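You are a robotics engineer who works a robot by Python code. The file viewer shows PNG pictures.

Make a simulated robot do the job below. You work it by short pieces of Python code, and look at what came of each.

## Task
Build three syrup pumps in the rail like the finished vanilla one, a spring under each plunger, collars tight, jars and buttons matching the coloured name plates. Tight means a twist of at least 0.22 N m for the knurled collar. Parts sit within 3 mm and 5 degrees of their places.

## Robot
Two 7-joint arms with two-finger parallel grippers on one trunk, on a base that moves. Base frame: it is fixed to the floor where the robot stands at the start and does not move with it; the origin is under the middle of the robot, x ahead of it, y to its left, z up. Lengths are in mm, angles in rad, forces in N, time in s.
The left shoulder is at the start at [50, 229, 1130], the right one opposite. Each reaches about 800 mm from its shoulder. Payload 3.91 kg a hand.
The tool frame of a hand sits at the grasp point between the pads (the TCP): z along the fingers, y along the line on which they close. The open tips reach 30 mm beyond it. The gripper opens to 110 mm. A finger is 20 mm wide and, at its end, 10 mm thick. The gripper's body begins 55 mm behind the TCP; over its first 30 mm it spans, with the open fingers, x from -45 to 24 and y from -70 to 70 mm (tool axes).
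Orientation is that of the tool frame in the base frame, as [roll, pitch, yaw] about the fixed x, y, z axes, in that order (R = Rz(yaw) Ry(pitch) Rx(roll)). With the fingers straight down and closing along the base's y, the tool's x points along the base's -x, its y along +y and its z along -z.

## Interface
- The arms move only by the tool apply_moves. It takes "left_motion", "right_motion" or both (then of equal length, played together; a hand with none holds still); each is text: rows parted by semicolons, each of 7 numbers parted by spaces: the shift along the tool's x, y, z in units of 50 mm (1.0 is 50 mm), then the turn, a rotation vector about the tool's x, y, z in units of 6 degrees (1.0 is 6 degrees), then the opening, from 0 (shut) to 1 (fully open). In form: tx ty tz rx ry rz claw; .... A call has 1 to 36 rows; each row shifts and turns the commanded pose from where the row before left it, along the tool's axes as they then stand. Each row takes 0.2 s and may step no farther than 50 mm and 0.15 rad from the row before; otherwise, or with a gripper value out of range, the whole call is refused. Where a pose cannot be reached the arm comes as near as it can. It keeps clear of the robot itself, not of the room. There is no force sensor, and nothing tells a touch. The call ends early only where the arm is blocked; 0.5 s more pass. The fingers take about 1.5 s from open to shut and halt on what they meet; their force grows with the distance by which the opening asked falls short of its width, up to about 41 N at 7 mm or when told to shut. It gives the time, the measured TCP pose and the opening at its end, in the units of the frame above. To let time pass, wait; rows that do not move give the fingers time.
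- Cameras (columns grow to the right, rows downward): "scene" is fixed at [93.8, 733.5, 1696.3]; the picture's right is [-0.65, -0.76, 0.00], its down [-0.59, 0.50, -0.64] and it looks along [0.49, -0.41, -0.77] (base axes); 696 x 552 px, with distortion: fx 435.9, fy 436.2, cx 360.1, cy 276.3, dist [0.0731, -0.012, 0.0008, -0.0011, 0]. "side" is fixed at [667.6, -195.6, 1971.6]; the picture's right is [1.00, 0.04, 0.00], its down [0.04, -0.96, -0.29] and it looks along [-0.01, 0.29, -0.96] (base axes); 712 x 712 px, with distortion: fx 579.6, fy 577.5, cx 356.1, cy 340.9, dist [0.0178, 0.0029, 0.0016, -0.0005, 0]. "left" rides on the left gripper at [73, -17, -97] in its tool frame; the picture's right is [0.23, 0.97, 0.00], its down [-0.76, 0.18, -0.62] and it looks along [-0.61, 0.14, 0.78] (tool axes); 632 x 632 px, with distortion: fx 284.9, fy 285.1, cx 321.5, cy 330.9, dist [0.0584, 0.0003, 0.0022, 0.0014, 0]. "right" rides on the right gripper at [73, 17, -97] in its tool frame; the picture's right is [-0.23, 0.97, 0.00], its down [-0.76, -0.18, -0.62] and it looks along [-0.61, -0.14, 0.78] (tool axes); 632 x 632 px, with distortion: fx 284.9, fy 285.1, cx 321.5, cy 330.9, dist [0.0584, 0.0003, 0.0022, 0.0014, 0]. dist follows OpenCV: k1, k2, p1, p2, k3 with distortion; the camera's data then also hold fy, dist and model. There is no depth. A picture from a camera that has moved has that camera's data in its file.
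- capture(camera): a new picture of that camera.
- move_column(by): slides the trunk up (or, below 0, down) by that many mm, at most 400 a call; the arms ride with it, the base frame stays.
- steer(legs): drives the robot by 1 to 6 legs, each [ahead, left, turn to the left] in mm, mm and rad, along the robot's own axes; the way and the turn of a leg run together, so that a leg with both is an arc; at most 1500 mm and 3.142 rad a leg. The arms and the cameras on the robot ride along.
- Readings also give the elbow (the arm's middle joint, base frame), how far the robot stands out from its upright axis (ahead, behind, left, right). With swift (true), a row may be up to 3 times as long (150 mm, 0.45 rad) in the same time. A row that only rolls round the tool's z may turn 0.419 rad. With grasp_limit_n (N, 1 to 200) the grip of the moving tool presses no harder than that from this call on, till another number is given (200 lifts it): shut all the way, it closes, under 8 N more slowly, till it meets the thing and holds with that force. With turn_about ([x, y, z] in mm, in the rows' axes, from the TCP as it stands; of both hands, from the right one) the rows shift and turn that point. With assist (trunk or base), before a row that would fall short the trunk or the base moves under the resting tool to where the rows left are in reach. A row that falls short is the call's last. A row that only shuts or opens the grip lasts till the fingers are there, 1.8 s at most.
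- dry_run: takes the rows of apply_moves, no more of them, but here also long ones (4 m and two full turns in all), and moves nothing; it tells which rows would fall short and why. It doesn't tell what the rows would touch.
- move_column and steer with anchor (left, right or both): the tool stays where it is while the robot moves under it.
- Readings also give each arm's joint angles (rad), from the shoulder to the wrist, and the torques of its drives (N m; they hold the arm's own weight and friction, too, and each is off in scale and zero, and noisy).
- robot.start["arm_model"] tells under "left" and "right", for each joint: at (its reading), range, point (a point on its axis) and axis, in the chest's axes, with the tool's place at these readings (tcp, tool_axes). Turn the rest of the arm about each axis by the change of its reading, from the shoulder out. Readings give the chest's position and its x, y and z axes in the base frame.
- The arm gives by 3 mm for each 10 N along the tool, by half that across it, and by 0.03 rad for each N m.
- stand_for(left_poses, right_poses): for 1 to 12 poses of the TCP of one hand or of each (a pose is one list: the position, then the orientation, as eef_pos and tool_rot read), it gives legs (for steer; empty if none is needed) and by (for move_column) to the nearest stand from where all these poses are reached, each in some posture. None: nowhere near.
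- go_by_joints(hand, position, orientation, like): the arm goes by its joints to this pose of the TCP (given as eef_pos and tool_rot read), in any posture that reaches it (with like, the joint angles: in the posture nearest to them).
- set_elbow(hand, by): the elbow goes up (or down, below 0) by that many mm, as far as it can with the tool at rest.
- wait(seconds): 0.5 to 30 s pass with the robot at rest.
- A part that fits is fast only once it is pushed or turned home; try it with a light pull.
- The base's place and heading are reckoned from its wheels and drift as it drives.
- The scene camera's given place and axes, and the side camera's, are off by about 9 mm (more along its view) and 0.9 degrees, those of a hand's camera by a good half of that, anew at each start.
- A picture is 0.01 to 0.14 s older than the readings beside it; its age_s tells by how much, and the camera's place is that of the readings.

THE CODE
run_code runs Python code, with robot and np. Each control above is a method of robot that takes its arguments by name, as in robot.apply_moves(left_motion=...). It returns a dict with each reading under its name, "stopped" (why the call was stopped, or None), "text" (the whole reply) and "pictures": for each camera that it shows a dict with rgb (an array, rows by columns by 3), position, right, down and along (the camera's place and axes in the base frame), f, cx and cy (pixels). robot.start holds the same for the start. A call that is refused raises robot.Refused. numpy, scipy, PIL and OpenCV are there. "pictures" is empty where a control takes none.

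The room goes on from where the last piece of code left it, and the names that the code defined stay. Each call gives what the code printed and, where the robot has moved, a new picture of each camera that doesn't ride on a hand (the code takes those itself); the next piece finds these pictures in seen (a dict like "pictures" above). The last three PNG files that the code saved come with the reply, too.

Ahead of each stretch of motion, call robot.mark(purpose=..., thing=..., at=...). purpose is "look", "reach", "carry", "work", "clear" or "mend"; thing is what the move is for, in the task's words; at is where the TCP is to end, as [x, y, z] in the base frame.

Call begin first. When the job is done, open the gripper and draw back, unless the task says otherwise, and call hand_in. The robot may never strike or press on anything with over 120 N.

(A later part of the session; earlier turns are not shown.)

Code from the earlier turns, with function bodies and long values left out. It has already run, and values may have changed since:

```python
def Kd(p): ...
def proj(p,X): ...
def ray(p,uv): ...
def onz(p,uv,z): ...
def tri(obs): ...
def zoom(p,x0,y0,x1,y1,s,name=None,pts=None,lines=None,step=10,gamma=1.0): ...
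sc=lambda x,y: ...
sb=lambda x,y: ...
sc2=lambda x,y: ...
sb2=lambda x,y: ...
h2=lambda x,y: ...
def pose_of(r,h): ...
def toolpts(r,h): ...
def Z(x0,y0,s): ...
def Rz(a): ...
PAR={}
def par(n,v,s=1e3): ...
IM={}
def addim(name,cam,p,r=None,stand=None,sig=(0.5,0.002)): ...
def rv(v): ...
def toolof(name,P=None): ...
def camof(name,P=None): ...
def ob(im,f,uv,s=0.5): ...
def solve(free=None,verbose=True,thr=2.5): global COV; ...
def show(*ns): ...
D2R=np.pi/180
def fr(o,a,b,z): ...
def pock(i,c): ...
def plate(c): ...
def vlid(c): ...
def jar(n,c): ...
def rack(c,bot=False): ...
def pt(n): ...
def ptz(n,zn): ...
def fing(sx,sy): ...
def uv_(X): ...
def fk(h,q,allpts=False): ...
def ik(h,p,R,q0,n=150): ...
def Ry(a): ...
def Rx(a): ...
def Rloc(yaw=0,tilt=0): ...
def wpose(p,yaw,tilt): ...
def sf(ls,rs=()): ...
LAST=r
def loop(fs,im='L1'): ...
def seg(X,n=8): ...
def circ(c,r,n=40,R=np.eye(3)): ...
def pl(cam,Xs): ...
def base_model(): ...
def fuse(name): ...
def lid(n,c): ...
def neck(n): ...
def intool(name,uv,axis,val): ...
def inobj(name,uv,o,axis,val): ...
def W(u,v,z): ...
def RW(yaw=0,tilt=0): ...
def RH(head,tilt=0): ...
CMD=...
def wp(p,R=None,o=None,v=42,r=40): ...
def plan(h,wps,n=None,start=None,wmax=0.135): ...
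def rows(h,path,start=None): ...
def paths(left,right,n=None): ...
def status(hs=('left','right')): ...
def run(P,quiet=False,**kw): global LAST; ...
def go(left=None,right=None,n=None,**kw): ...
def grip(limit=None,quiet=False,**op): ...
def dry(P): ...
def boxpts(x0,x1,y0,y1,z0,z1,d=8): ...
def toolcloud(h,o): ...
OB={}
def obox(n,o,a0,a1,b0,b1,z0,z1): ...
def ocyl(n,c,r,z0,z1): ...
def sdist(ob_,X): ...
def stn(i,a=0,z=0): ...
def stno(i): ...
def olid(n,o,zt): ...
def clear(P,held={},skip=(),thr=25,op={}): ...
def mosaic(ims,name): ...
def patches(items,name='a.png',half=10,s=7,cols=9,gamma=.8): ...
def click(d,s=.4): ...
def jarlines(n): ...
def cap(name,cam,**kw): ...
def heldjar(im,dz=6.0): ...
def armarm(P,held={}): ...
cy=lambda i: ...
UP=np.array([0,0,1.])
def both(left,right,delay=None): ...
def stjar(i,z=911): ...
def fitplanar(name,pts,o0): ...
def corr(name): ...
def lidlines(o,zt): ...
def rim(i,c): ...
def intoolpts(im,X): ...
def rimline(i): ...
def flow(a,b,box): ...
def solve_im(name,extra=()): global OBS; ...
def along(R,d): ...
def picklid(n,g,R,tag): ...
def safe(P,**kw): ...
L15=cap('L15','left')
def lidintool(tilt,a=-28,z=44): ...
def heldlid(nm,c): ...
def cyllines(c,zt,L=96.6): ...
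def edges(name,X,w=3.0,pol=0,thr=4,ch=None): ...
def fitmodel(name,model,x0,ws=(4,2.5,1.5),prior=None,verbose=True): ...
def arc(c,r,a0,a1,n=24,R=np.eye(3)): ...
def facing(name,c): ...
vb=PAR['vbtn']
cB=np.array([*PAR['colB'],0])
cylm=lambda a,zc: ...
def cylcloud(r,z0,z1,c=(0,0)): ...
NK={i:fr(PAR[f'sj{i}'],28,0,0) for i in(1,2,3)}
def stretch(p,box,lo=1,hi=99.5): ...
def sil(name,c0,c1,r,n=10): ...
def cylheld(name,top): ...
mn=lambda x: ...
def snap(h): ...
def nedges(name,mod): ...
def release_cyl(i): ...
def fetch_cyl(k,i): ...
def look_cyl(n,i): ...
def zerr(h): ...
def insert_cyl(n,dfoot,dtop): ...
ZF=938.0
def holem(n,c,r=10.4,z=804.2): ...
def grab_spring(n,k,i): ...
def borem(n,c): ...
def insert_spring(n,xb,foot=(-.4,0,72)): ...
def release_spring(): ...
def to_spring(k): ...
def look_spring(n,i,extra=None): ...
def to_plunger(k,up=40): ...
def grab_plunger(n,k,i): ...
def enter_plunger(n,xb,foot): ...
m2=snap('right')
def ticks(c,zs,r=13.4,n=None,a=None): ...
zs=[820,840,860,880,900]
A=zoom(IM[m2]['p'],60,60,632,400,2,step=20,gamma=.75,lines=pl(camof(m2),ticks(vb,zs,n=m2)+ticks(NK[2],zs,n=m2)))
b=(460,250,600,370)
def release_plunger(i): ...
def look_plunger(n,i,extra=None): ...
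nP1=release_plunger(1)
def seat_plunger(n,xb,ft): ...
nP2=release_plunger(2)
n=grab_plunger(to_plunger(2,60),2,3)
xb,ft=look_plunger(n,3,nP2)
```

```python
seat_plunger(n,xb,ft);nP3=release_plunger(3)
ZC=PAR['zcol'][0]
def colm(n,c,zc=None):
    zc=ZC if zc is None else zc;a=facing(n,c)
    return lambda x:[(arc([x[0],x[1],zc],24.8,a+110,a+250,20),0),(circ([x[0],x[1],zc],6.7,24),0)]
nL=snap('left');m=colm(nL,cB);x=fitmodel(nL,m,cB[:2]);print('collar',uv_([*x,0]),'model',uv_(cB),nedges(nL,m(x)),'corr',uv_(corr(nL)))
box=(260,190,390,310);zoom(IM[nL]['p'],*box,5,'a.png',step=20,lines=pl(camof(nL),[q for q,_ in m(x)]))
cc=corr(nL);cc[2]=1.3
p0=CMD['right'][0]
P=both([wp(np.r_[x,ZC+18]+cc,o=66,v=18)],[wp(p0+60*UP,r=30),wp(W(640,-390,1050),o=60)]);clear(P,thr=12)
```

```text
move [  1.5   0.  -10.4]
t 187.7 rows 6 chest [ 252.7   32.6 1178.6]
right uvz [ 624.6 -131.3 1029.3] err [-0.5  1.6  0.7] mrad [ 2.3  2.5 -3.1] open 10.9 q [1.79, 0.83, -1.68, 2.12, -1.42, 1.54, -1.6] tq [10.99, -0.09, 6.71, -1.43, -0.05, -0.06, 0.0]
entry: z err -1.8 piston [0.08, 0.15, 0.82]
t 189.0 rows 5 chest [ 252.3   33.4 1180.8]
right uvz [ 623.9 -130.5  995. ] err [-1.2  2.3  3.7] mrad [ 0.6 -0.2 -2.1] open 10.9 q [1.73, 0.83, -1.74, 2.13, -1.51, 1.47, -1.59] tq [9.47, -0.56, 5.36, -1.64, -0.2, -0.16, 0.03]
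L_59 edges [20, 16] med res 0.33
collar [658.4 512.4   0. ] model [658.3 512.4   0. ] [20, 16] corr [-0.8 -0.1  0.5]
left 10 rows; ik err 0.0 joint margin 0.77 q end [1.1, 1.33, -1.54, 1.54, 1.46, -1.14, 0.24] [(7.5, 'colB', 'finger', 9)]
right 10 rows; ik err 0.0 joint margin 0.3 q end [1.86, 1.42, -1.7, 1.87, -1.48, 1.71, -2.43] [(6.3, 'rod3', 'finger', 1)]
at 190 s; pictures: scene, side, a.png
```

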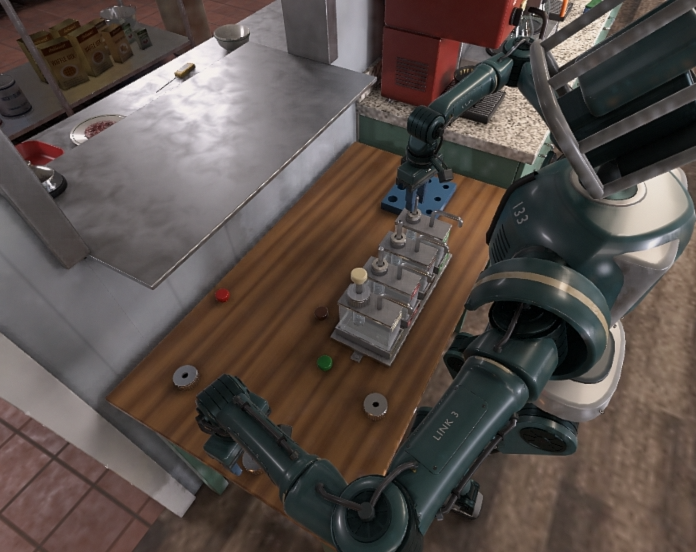

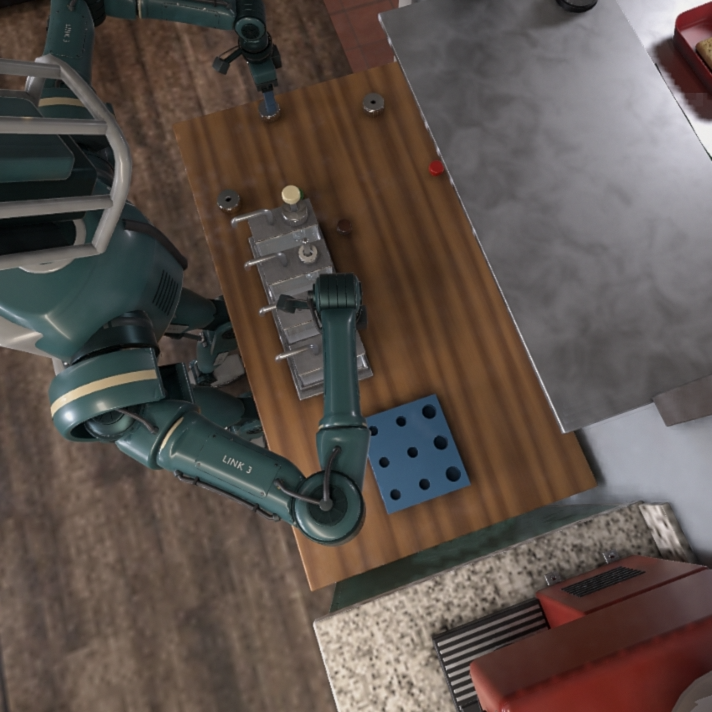

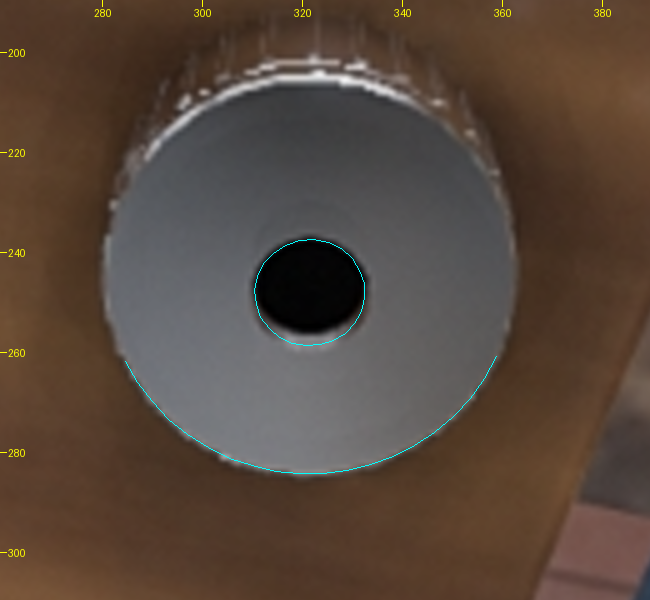

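```python
robot.mark(purpose="reach",thing="knurled collar",at=[*x,ZC+18])
safe(P);grip(20,left=0);OB.pop('colB')
nC=snap('left');S3=cap('S3','scene',stand='s_0')
def colin(n,z=18.0):
    m=lambda x:[(intoolpts(n,circ([x[0],x[1],z],6.7,24)),0),(intoolpts(n,arc([x[0],x[1],z],24.8,140,200,14)),0)]
    x=fitmodel(n,m,[0,0],ws=(4,2));print('collar in tool',x,nedges(n,m(x)));return x,[q for q,_ in m(x)]
xc,ls=colin(nC)
lr=[circ(NK[i]+988.3*UP,5) for i in(1,2,3)]+[circ(NK[i]+938*UP,17.8) for i in(1,2,3)]
mosaic([zoom(S3,365,190,430,285,7,step=20,lines=pl(camof('S3'),lr)),zoom(IM[nC]['p'],250,220,400,370,4,step=20,lines=pl(camof(nC),ls))],'a.png')
for k,nn in enumerate((nP1,nP2,nP3)):
    c=NK[k+1];a=facing(nn,c)
    mm=lambda x:[(arc([x[0],x[1],x[2]],17.8,a+60,a+120,12),0),(arc([x[0],x[1],x[2]],17.8,a-120,a-60,12),0),(arc([x[0],x[1],x[2]],10.05,a-30,a+30,8),1)]
    x_=fitmodel(nn,mm,[*c[:2],938],ws=(4,2,1.5),verbose=False);tp,tR=toolof(nn);print('flange in tool',tR.T@(x_-tp))
```

```text
t 192.3 rows 10 chest [ 251.5   33.6 1182.7]
left uvz [658.7 512.3 820.1] err [ 1.2 -0.  -1.7] mrad [ 1.6 -0.  -2.9] open 66.5 q [1.09, 1.32, -1.53, 1.54, 1.46, -1.14, 0.24] tq [9.21, 4.99, 5.69, -0.69, -0.28, 0.15, 0.01]
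right uvz [ 639.3 -388.6 1050.2] err [-0.7  1.4  0.2] mrad [ 0.8 -3.3  0.9] open 59.4 q [1.79, 1.42, -1.63, 1.88, -1.49, 1.71, -2.43] tq [7.54, -1.86, 6.82, -0.49, -0.11, -0.03, 0.05]
t 193.6 rows 1 chest [ 251.6   33.7 1182.7]
left uvz [658.7 512.3 820.1] err [ 1.2 -0.  -1.7] mrad [ 1.6 -0.  -2.9] open 49.2 q [1.09, 1.32, -1.53, 1.53, 1.46, -1.14, 0.24] tq [8.86, 4.76, 5.68, -0.91, -0.19, 0.16, -0.03]
L_60 edges [21, 14] med res 0.45
collar in tool [-0.1 -0.1] [19, 14]
flange in tool [ 0.2 -0.4 55.9]
flange in tool [-1.1 -0.2 53.3]
flange in tool [ 0.6 -0.6 53.8]
at 194 s; pictures: scene, side, a.png
```

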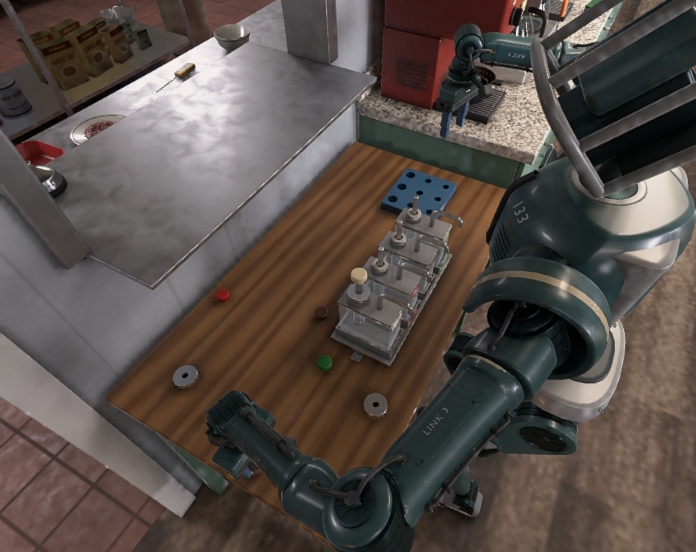

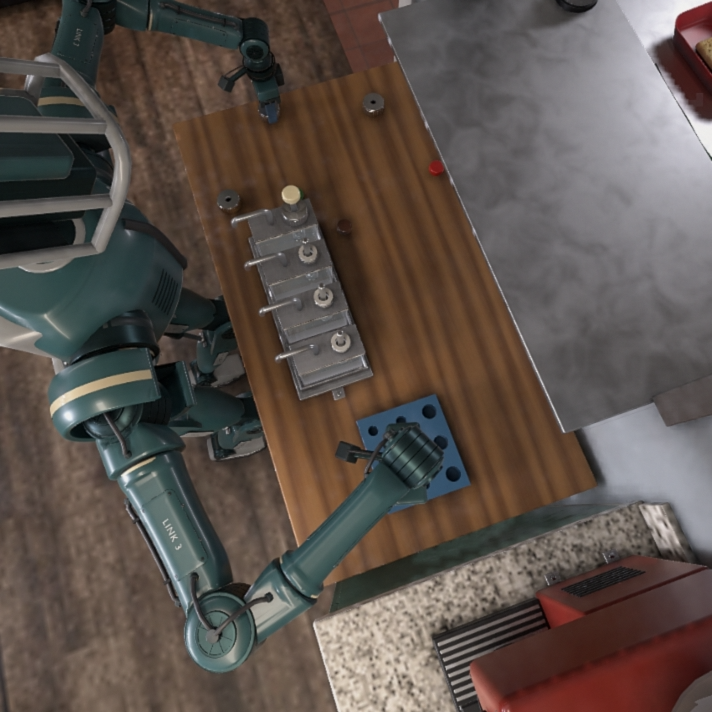

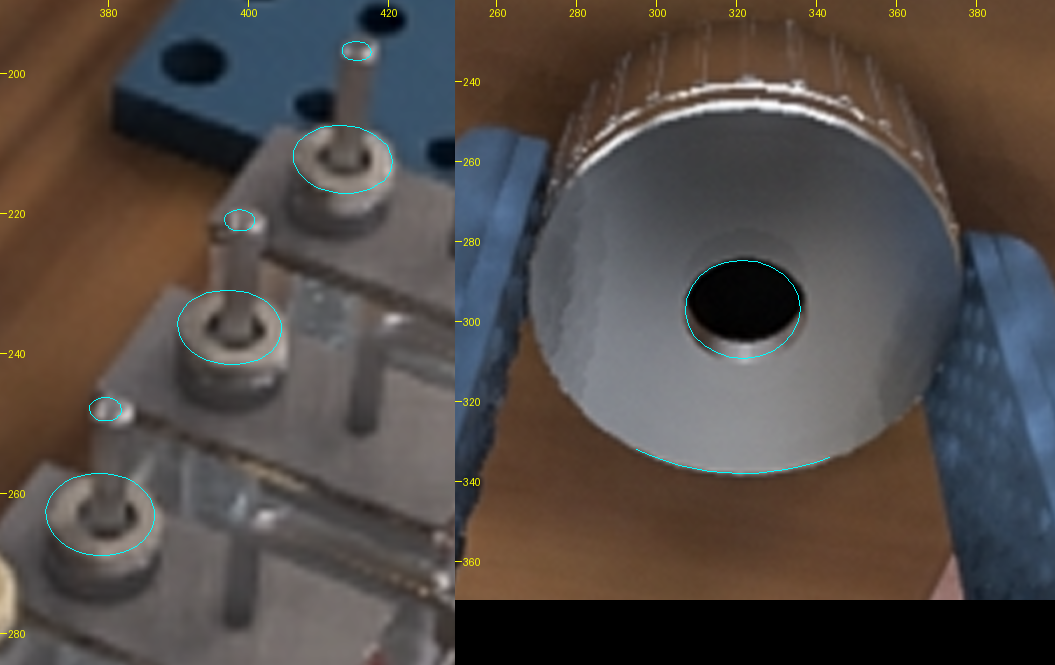

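```python
COH=cylcloud(25,18,41);Y0=60
def carry_collar(i,mid,R=None):
    R=RW(Y0) if R is None else R;lk=NK[i]-R[:,0]*[1,1,0]*50
    P=paths(mid+[wp(lk+W(12,25,1062),R,r=25),wp(lk+1038*UP,v=20)],None);clear(P,held={'left':COH},op={'left':50},thr=15);armarm(P)
    robot.mark(purpose="carry",thing="collar for the %s pump"%['','cherry','chocolate','lime'][i],at=(NK[i]+962*UP).tolist());safe(P)
    return snap('left')
ZR=988.3
def look_rod(n,i,zr=ZR,show_=True):
    a=facing(n,NK[i])
    fm=lambda x:[(circ([x[0],x[1],ZF],10.05,24),0),(arc([x[0],x[1],ZF],17.8,a-110,a+110,24),0)]
    rm=lambda x:[(circ([x[0],x[1],zr],4.3,24),0)]
    xf=fitmodel(n,fm,NK[i][:2],ws=(4,2.5));xr=fitmodel(n,rm,xf,ws=(3,1.5));print('flange',uv_([*xf,0]),'rod top',uv_([*xr,0]))
    u,v=proj(camof(n),np.r_[xr,zr])[0];box=(int(u-45),int(v-50),int(u+45),int(v+35))
    if show_: mosaic([zoom(IM[n]['p'],*box,6,step=20),zoom(IM[n]['p'],*box,6,step=20,lines=pl(camof(n),[q for q,_ in fm(xf)+rm(xr)]))],'a.png')
    return xf,xr
p0=CMD['left'][0]
n=carry_collar(3,[wp(p0+W(10,-20,110),r=60),wp(W(730,200,1060),RW(30),r=120)])
xf,xr=look_rod(n,3);xc,_=colin(n)
```

```text
left 20 rows; ik err 0.0 joint margin 0.22 q end [1.57, -0.11, -1.42, 1.39, 1.54, -1.72, 2.55] [(9.9, 'table', 'held', 0)]
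arm-arm (114, 19)
t 198.0 rows 20 chest [ 251.4   33.2 1179.9]
left uvz [ 650.   -88.6 1036.9] err [ 0.9 -0.2 -1.1] mrad [ 2.8  4.8 -0.1] open 49.1 q [1.6, -0.11, -1.45, 1.38, 1.58, -1.7, 2.54] tq [13.9, 0.55, 6.52, -1.02, -0.28, 0.28, -0.03]
L_61 edges [18, 24] med res 0.37
L_61 edges [21] med res 0.33
flange [ 623.7 -132.1    0. ] rod top [ 623.6 -131.1    0. ]
L_61 edges [22, 14] med res 0.53
collar in tool [-0.1  0.4] [19, 14]
at 198 s; pictures: scene, side, a.png
```

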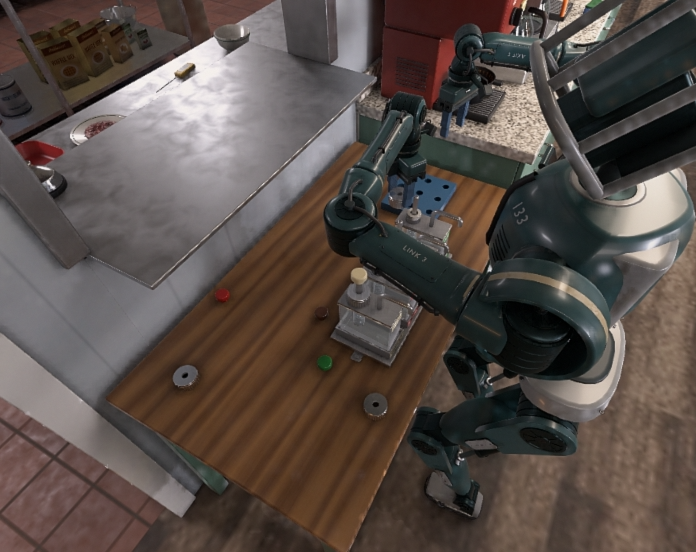

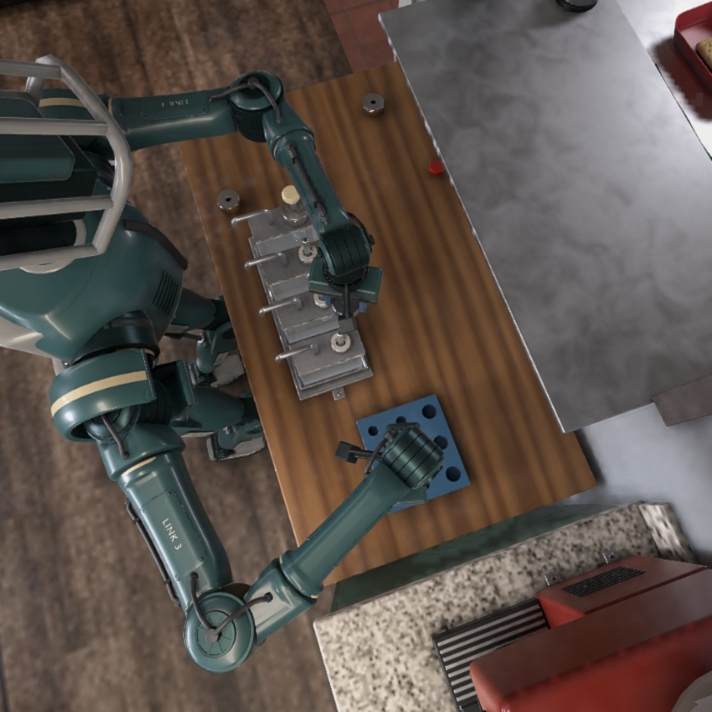

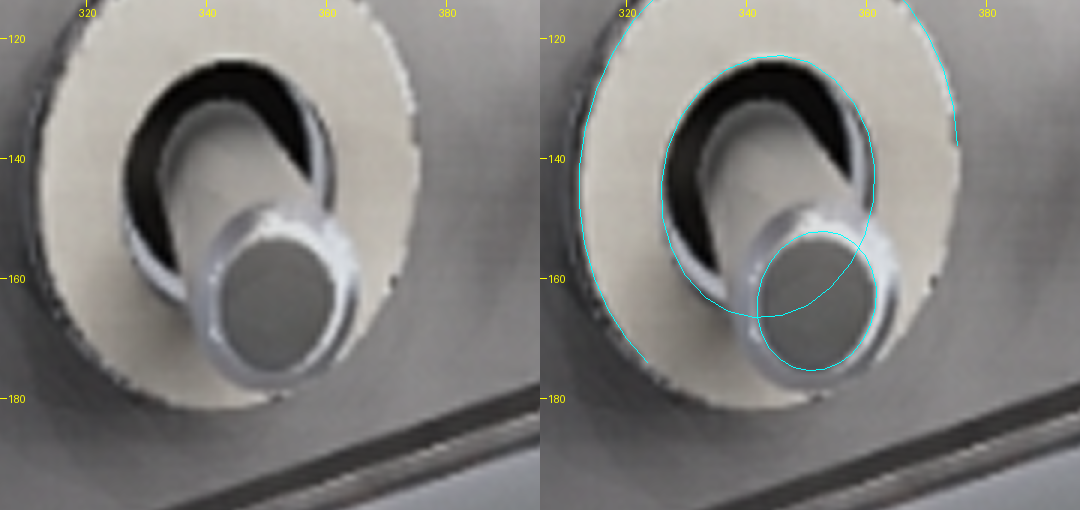

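```python
def over_rod(n,xr,xf,xc,ztop=18.0):
    d=np.r_[xr,0]-intoolpts(n,[xc[0],xc[1],ztop]);d[2]=0;p0=CMD['left'][0].copy();e0=zerr('left');t=p0+d;t[2]=0
    go(left=[wp(t+p0[2]*UP,v=18,r=5),wp(t+1016*UP,v=10,r=0),wp(t+1002*UP,v=4)],quiet=True)
    m=snap('left');f=flow(n,m,(300,232,345,256));print('rod through: z err',round(zerr('left')-e0,1),'collar',f)
    assert zerr('left')-e0<2 and abs(f[1])<1.2
    t=t+np.r_[xf-xr,0]*.8
    go(left=[wp(t+972*UP,v=12)]);return t,m
t,m=over_rod(n,xr,xf,(xc+[-.1,-.1])/2)
m2=snap('left')
mosaic([zoom(IM[k]['p'],240,190,410,370,3.2,step=20) for k in(m,m2)],'a.png')
```

```text
rod through: z err -1.9 collar [-0.06, 0.09, 0.92]
t 201.1 rows 3 chest [ 251.3   33.3 1179.7]
left uvz [ 623.  -131.5  970.8] err [ 0.3  0.4 -1.2] mrad [ 1.1  5.8 -1.1] open 49.2 q [1.5, -0.24, -1.56, 1.31, 1.5, -1.58, 2.6] tq [12.77, -0.67, 5.53, -0.41, -0.36, 0.29, 0.06]
at 201 s; pictures: scene, side, a.png
```

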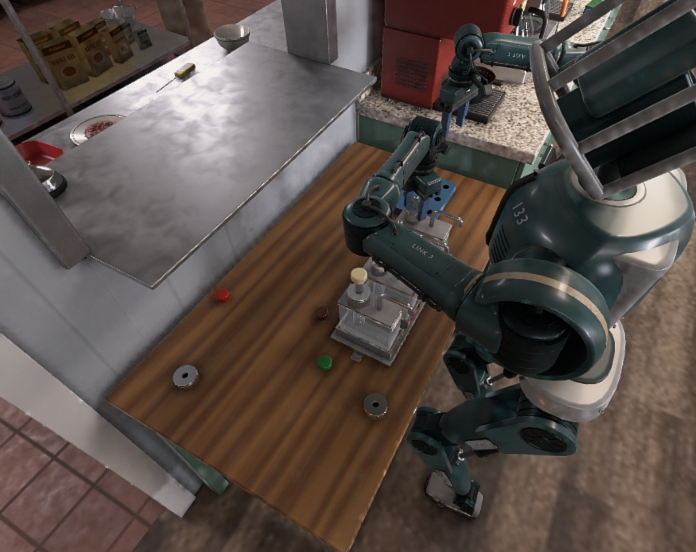

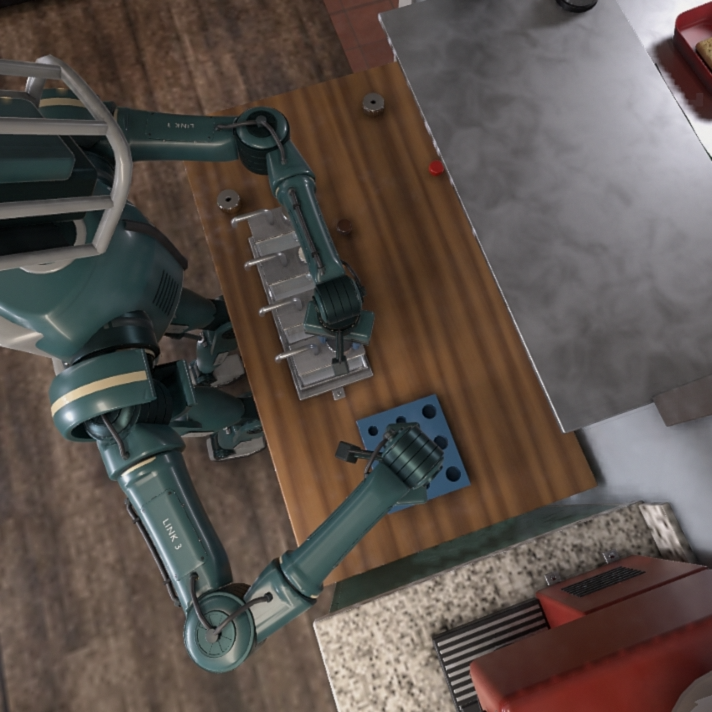

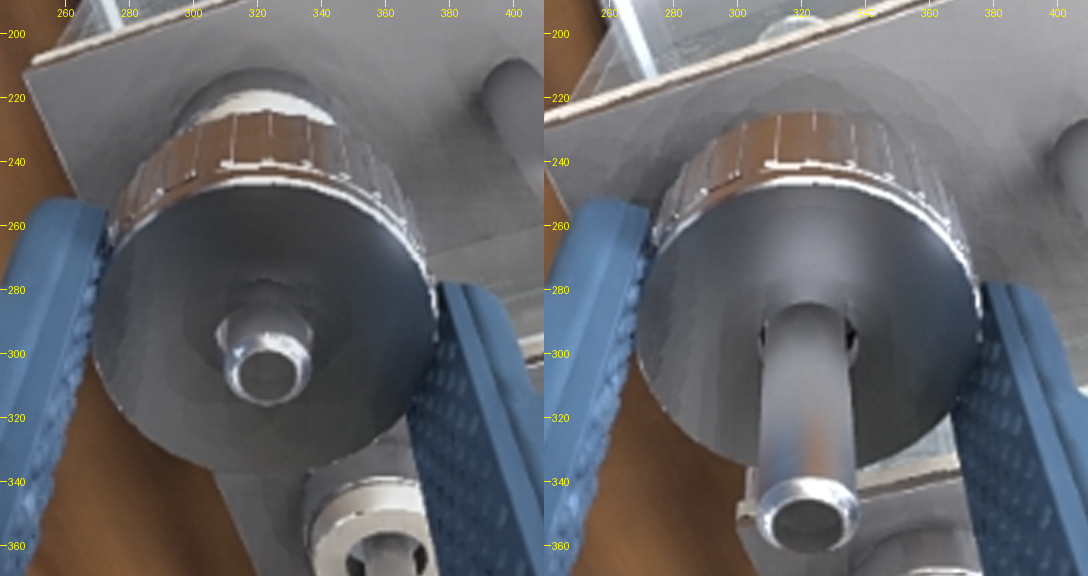

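```python
def rodz(n,z0=None,xy=(0,0)):
    """tool z of the rod's top, taken to be on the collar's axis"""
    z0=toolof(n)[0][2]-ZR if z0 is None else z0
    m=lambda x:[(intoolpts(n,circ([xy[0],x[1],x[0]],4.3,24)),0)]
    best=None
    for dz in(-2,0,2):
        try: x=fitmodel(n,m,[z0+dz,xy[1]],ws=(3,1.5),verbose=False)
        except Exception: continue
        sc_=sum(e[3] for e in edges(n,m(x)[0][0],1.,0))
        if best is None or sc_>best[0]: best=(sc_,x)
    return best[1]
print(rodz(m2))
for zz in(966,962):
    go(left=[wp(t+zz*UP,v=3)]);m3=snap('left');print('rod in tool',rodz(m3),'collar',flow(m2,m3,(300,232,345,256)))
    if zerr('left')>0.5: break
zoom(IM[m3]['p'],240,190,410,380,3.2,'a.png',step=20)
```

```text
[-20.3  -0. ]
t 202.0 rows 3 chest [ 250.6   33.7 1180.4]
left uvz [ 622.2 -132.5  969.4] err [-0.4 -0.6  3.4] mrad [-2.5 -0.4 -4.1] open 49.2 q [1.5, -0.24, -1.56, 1.31, 1.49, -1.58, 2.6] tq [9.67, 1.02, 2.77, -1.53, -0.64, 0.21, 0.02]
rod in tool [-21.5  -0.1] collar [0.48, -0.29, 0.87]
at 202 s; pictures: scene, side, a.png
```

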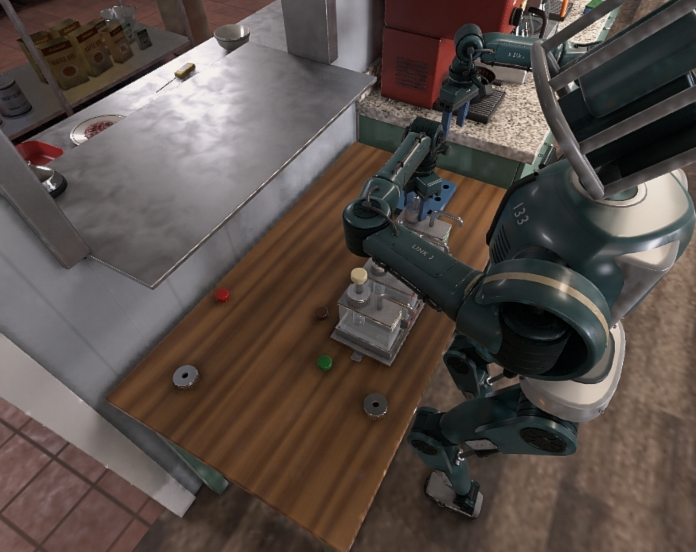

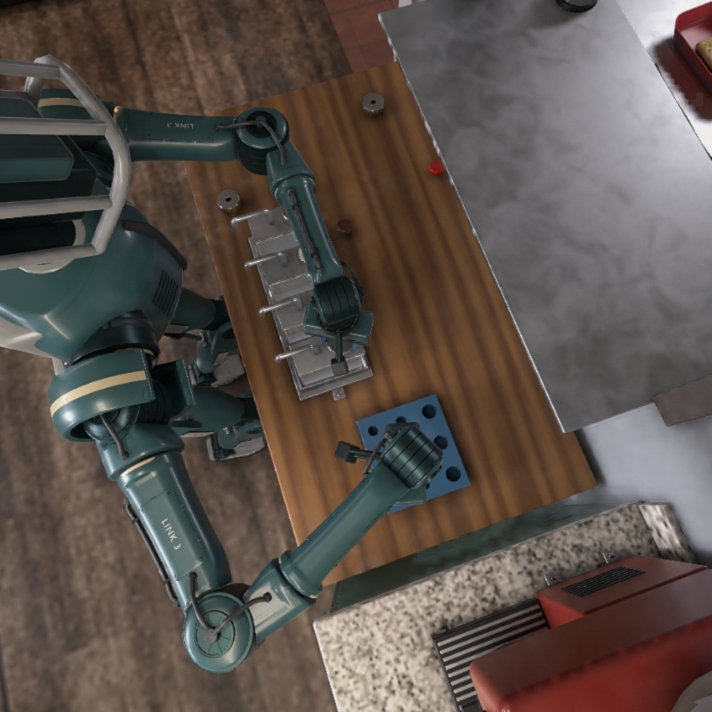

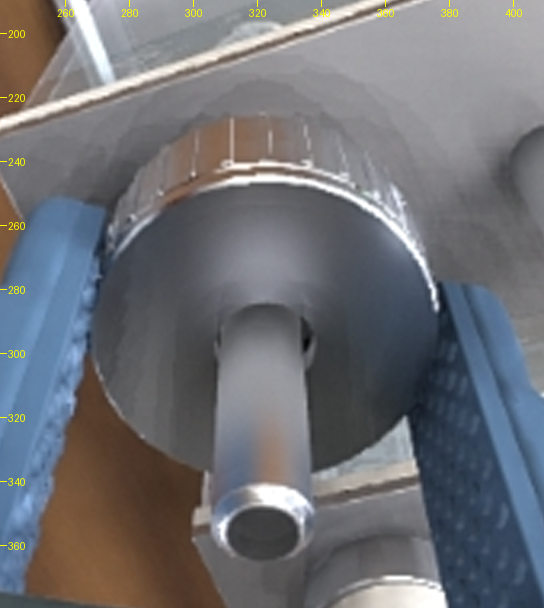

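```python
YAW={'left':Y0}
def turn(h,deg,dz=0,t=None,**kw):
    """clockwise seen from above for deg>0"""
    p,R,o=CMD[h];N=int(np.ceil(abs(deg)*D2R/0.14));pe=(p if t is None else np.r_[t[:2],p[2]])+dz*UP
    path=[(p+(pe-p)*(k/N),Rz(-deg*D2R*k/N)@R,o) for k in range(1,N+1)];YAW[h]-=deg
    return run({h:path},**kw)
robot.mark(purpose="work",thing="screw on the lime collar",at=(t+959*UP).tolist())
go(left=[wp(t+968.8*UP,v=5)],quiet=True,grasp_limit_n=12)
turn('left',100,-1.0)
m4=snap('left');print('rod in tool',rodz(m4),'collar',flow(m2,m4,(300,232,345,256)))
zoom(IM[m4]['p'],200,170,450,390,2.8,'a.png',step=20)
```

```text
t 205.8 rows 13 chest [ 253.6   33.2 1181.6]
left uvz [ 622.6 -131.3  966.5] err [-0.1  0.5 -1.3] mrad [ 4.7 -0.  -3. ] open 49.2 q [1.5, -0.24, -1.58, 1.31, 1.51, -1.56, 0.85] tq [13.69, -0.92, 6.48, -0.91, -0.23, 0.11, -0.02]
rod in tool [-24.6  -0.5] collar [0.28, -0.85, 0.65]
at 206 s; pictures: scene, side, a.png
```

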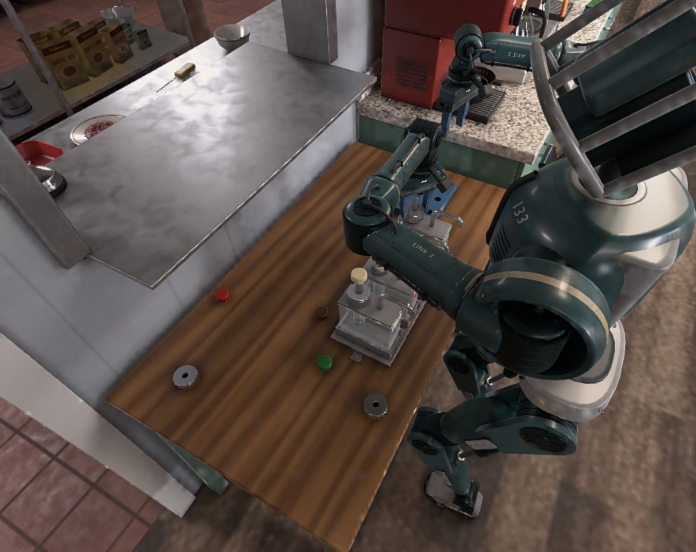

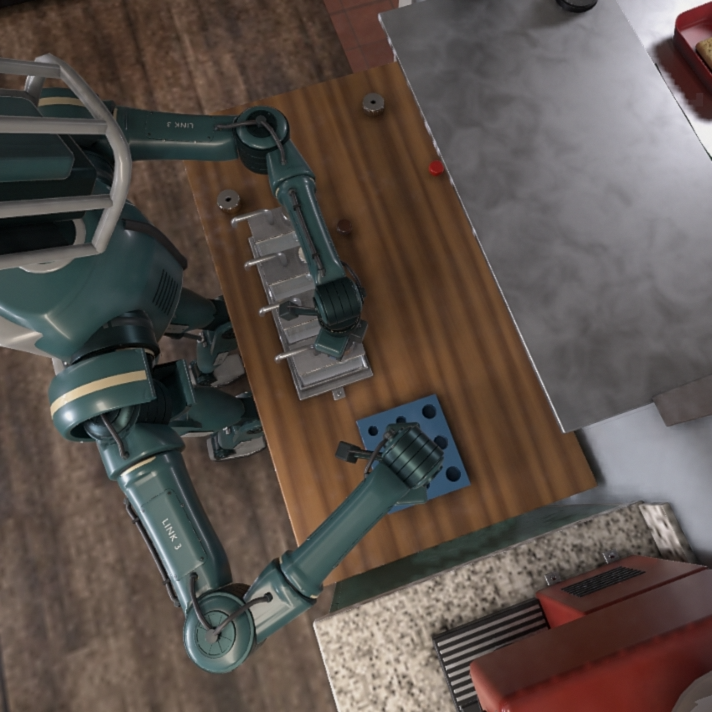

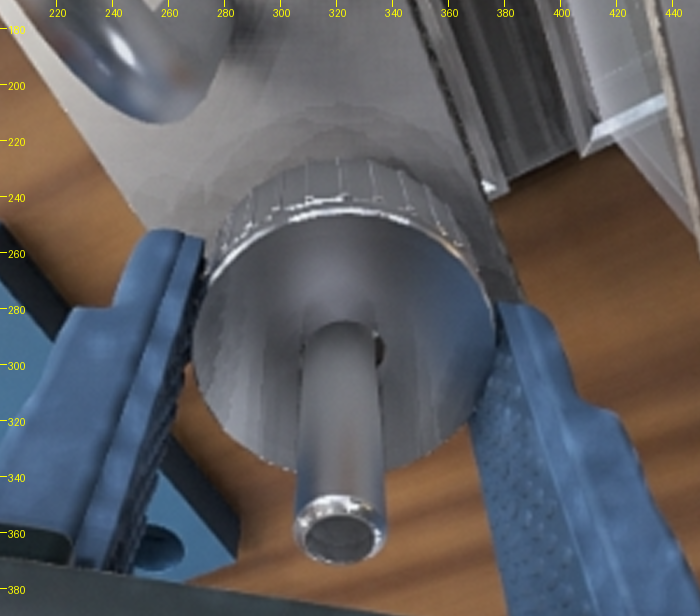

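```python
go(left=[wp(t+964.3*UP,v=2)]);m5=snap('left');print('rod in tool',rodz(m5),'collar',flow(m4,m5,(300,232,345,256)))
```

```text
t 206.4 rows 2 chest [ 253.4   33.2 1181.7]
left uvz [ 623.6 -131.5  963.1] err [ 0.9  0.3 -1.2] mrad [3.8 2.  1. ] open 49.8 q [1.5, -0.24, -1.58, 1.3, 1.5, -1.56, 0.85] tq [11.51, -1.09, 4.36, -0.98, -0.08, 0.06, -0.03]
rod in tool [-26.1  -0.2] collar [-0.85, 1.88, 0.68]
at 207 s; pictures: scene, side
```

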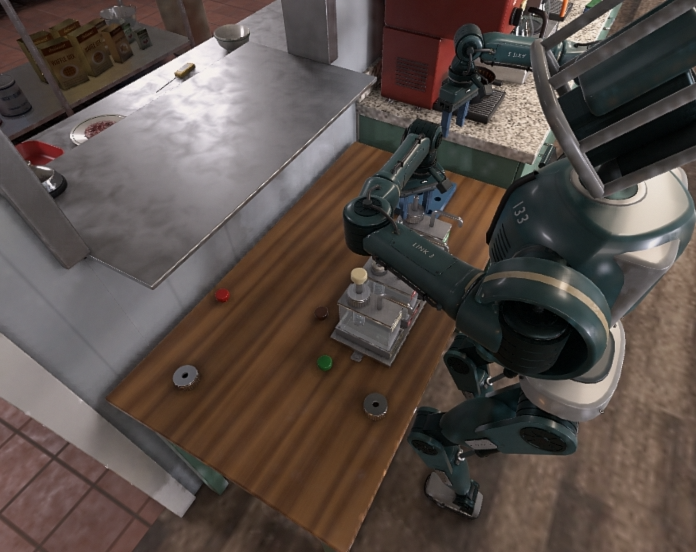

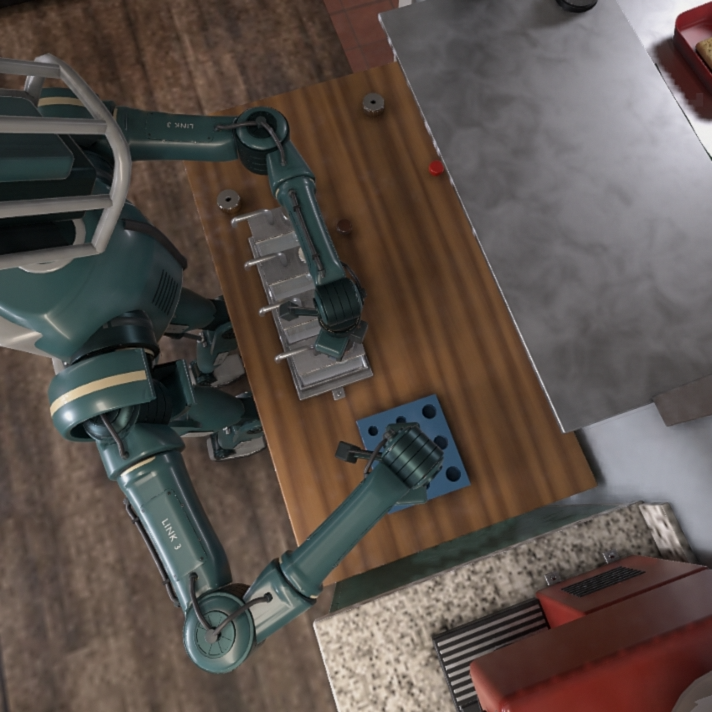

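```python
def colfit(n):
    m=lambda x:[(intoolpts(n,arc([x[0],x[1],x[2]],24.8,100,140,10)),0),(intoolpts(n,arc([x[0],x[1],x[2]],24.8,200,245,10)),0),(intoolpts(n,arc([x[0],x[1],x[2]+22.5],25.2,-45,20,14)),0)]
    x=fitmodel(n,m,[0,0,17.5],ws=(4,2),prior=[.3,2,5],verbose=False);return x,[q for q,_ in m(x)]
ims=[]
for k in(m3,m4,m5):
    x,ls=colfit(k);print(x,rodz(k),IM[k]['tp'][2]);ims.append(zoom(IM[k]['p'],255,205,390,385,3.2,step=20,lines=pl(camof(k),ls)))
mosaic(ims,'a.png')
print('background flow',[flow(m4,m5,b) for b in((360,215,385,245),(395,205,425,235),(225,170,285,220))])
```

```text
[ 0.3 -0.3 16.3] [-21.5  -0.1] 969.5494293086516
[-0.  -0.2 16.4] [-24.6  -0.5] 966.5734889359492
[ 0.6 -0.2 16. ] [-26.1  -0.2] 963.2842241921892
background flow [[0.63, -0.03, 0.93], [0.72, -0.81, 0.99], [-1.75, -0.08, 0.98]]
at 207 s; pictures: a.png
```

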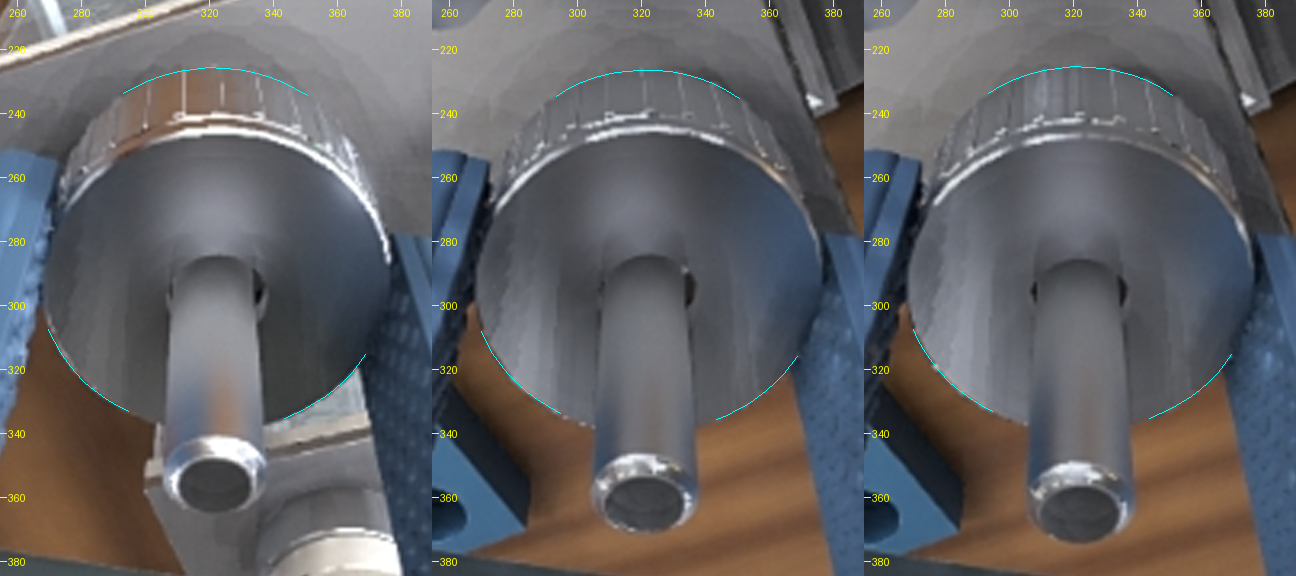

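```python
turn('left',100,-0.6)
m6=snap('left');print('rod in tool',rodz(m6),colfit(m6)[0])
zoom(IM[m6]['p'],200,170,450,390,2.8,'a.png',step=20)
```

```text
t 209.5 rows 13 chest [ 253.5   33.3 1181.5]
left uvz [ 623.4 -131.8  964.3] err [0.7 0.1 0.6] mrad [ 1.1 -0.4 -5.7] open 49.5 q [1.52, -0.24, -1.61, 1.31, 1.53, -1.53, -0.89] tq [11.9, -0.28, 5.29, -0.42, -0.25, 0.17, -0.05]
rod in tool [-26.9  -0.2] [ 0.6 -0.3 15.7]
at 209 s; pictures: scene, side, a.png
```

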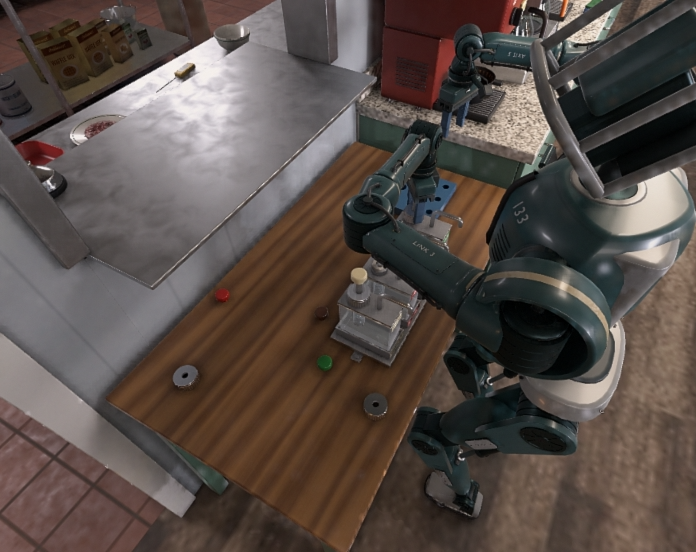

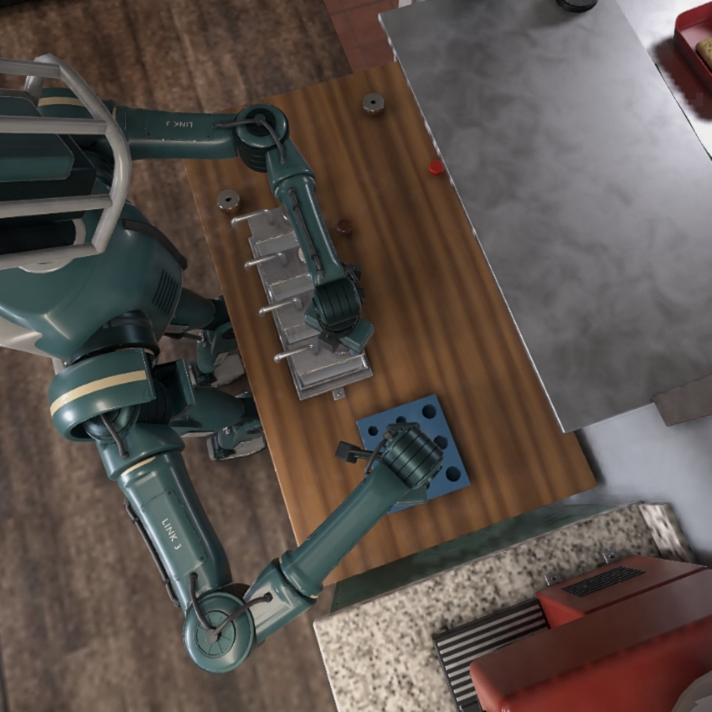

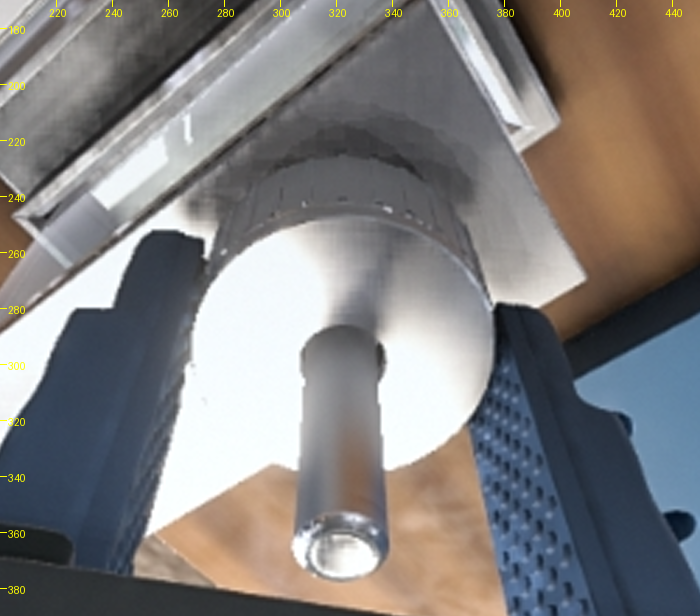

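```python
def roll(h,deg,step=0.33,**kw):
    p,R,o=CMD[h];N=max(1,int(np.ceil(abs(deg)*D2R/step)));w=np.ones(N)
    if N>3: w=np.r_[.5,np.ones(N-1),.5];N+=1
    s=np.cumsum(w)/w.sum();YAW[h]-=deg
    sp='; '.join('0 0 0 0 0 %.5f %.5f'%(a*deg/6,o/110) for a in np.diff(np.r_[0,s]))
    global LAST
    LAST=robot.apply_moves(**{h+'_motion':sp},**kw);CMD[h]=[p,R@Rz(deg*D2R),o]
    if LAST['stopped']: print('STOPPED',LAST['text']);raise RuntimeError('stopped')
    print('roll',deg,'yaw',YAW[h],'z',LAST[h+'_eef_pos'][2],'zerr',round(zerr(h),1),'open',LAST[h+'_opening'],'q7',LAST[h+'_joint angles'][6],'tq7',LAST[h+'_joint torques'][6])
def rewind(h,to,zg,f=8):
    p=CMD[h][0].copy();grip(quiet=True,**{h:58});p[2]=976
    go(**{h:[wp(p,v=12)]},quiet=True);roll(h,YAW[h]-to,step=.41)
    p[2]=zg;go(**{h:[wp(p,v=12)]},quiet=True);grip(f,quiet=True,**{h:0})
roll('left',100);m7=snap('left');print('rod in tool',rodz(m7),colfit(m7)[0])
rewind('left',60,962.5)
status(['left']);m8=snap('left');print('rod in tool',rodz(m8),colfit(m8)[0])
mosaic([zoom(IM[k]['p'],240,190,410,390,2.8,step=20) for k in(m7,m8)],'a.png')
```

```text
roll 100 yaw -240 z 963.9 zerr 0.2 open 49.5 q7 -2.641 tq7 -0.07
rod in tool [-26.    0.9] [ 0.7  0.  15.8]
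roll -300 yaw 60 z 974.6 zerr -1.4 open 58.2 q7 2.606 tq7 0.01
left uvz [ 624.5 -132.1  961.4] err [ 1.8 -0.2 -1.1] mrad [-1.4  1.5 -0.1] open 49.5 q [1.52, -0.24, -1.6, 1.31, 1.53, -1.55, 2.6] tq [13.43, -0.31, 6.17, -1.0, -0.24, 0.2, 0.0]
rod in tool [-29.3   0.6] [ 0.5 -0.3 13.8]
at 218 s; pictures: scene, side, a.png
```

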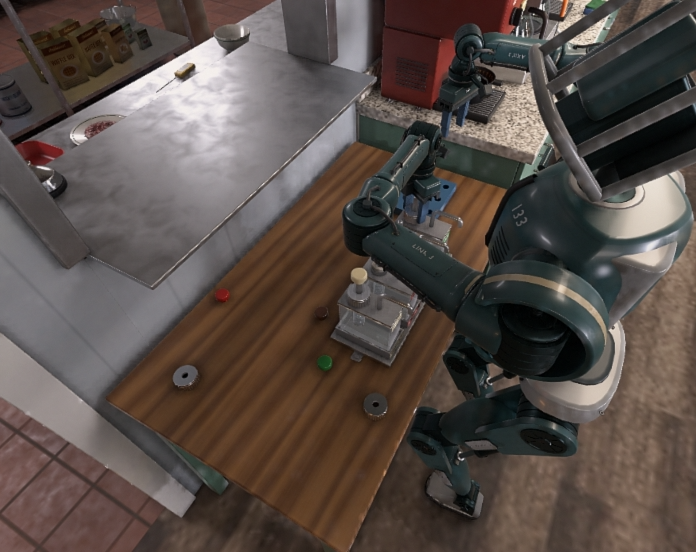

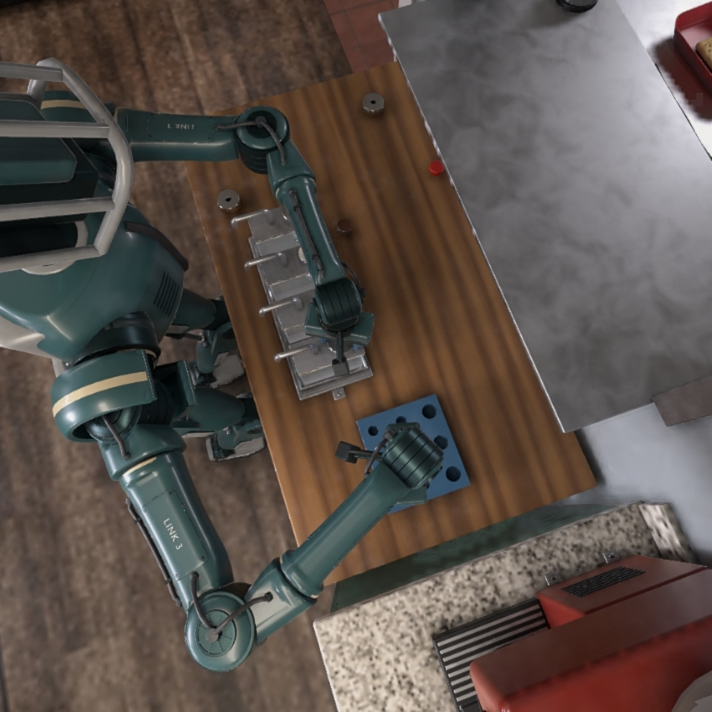

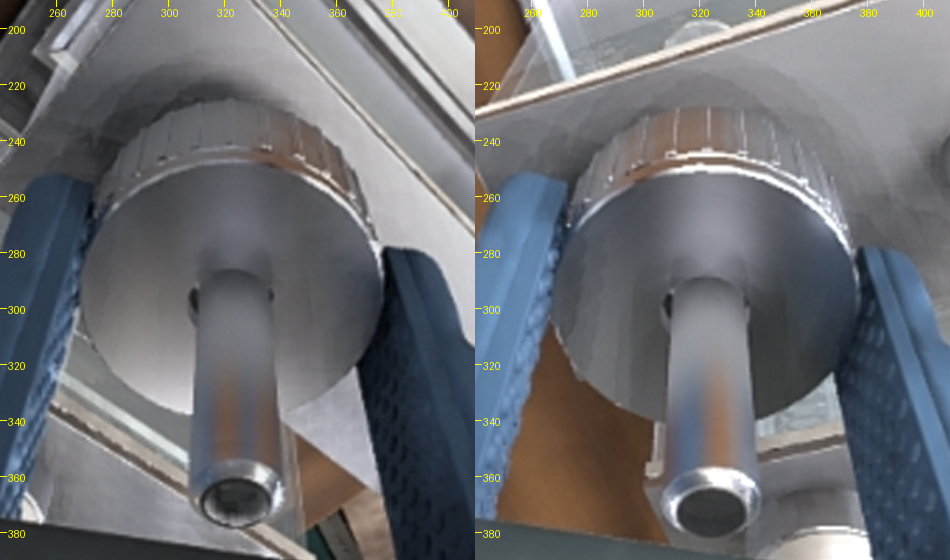

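```python
def down(h,dz): 
    p,R,o=CMD[h];run({h:[(p-dz*UP,R,o)]},quiet=True)
for k in range(3):
    down('left',1.2 if k==0 else .9);roll('left',100);mm=snap('left');a,b=rodz(mm),colfit(mm)[0];print('  rod',a,'collar',b,'protrusion',round(b[2]-a[0],1))
    if LAST['left_joint torques'][6]<-.2: break
m9=mm
mosaic([zoom(IM[k]['p'],240,190,410,390,2.8,step=20) for k in(m7,m9)],'a.png')
```

```text
roll 100 yaw -40 z 961.3 zerr 0.0 open 49.5 q7 0.855 tq7 -0.05
  rod [-30.   -0.5] collar [ 0.3 -0.1 14.2] protrusion 44.1
roll 100 yaw -140 z 958.9 zerr -1.5 open 49.8 q7 -0.89 tq7 -0.03
  rod [-31.5  -0.2] collar [ 0.4 -0.2 13.6] protrusion 45.1
roll 100 yaw -240 z 958.2 zerr -1.3 open 49.8 q7 -2.641 tq7 -0.04
  rod [-32.3   0.5] collar [ 0.4 -0.  13.5] protrusion 45.8
at 224 s; pictures: scene, side, a.png
```

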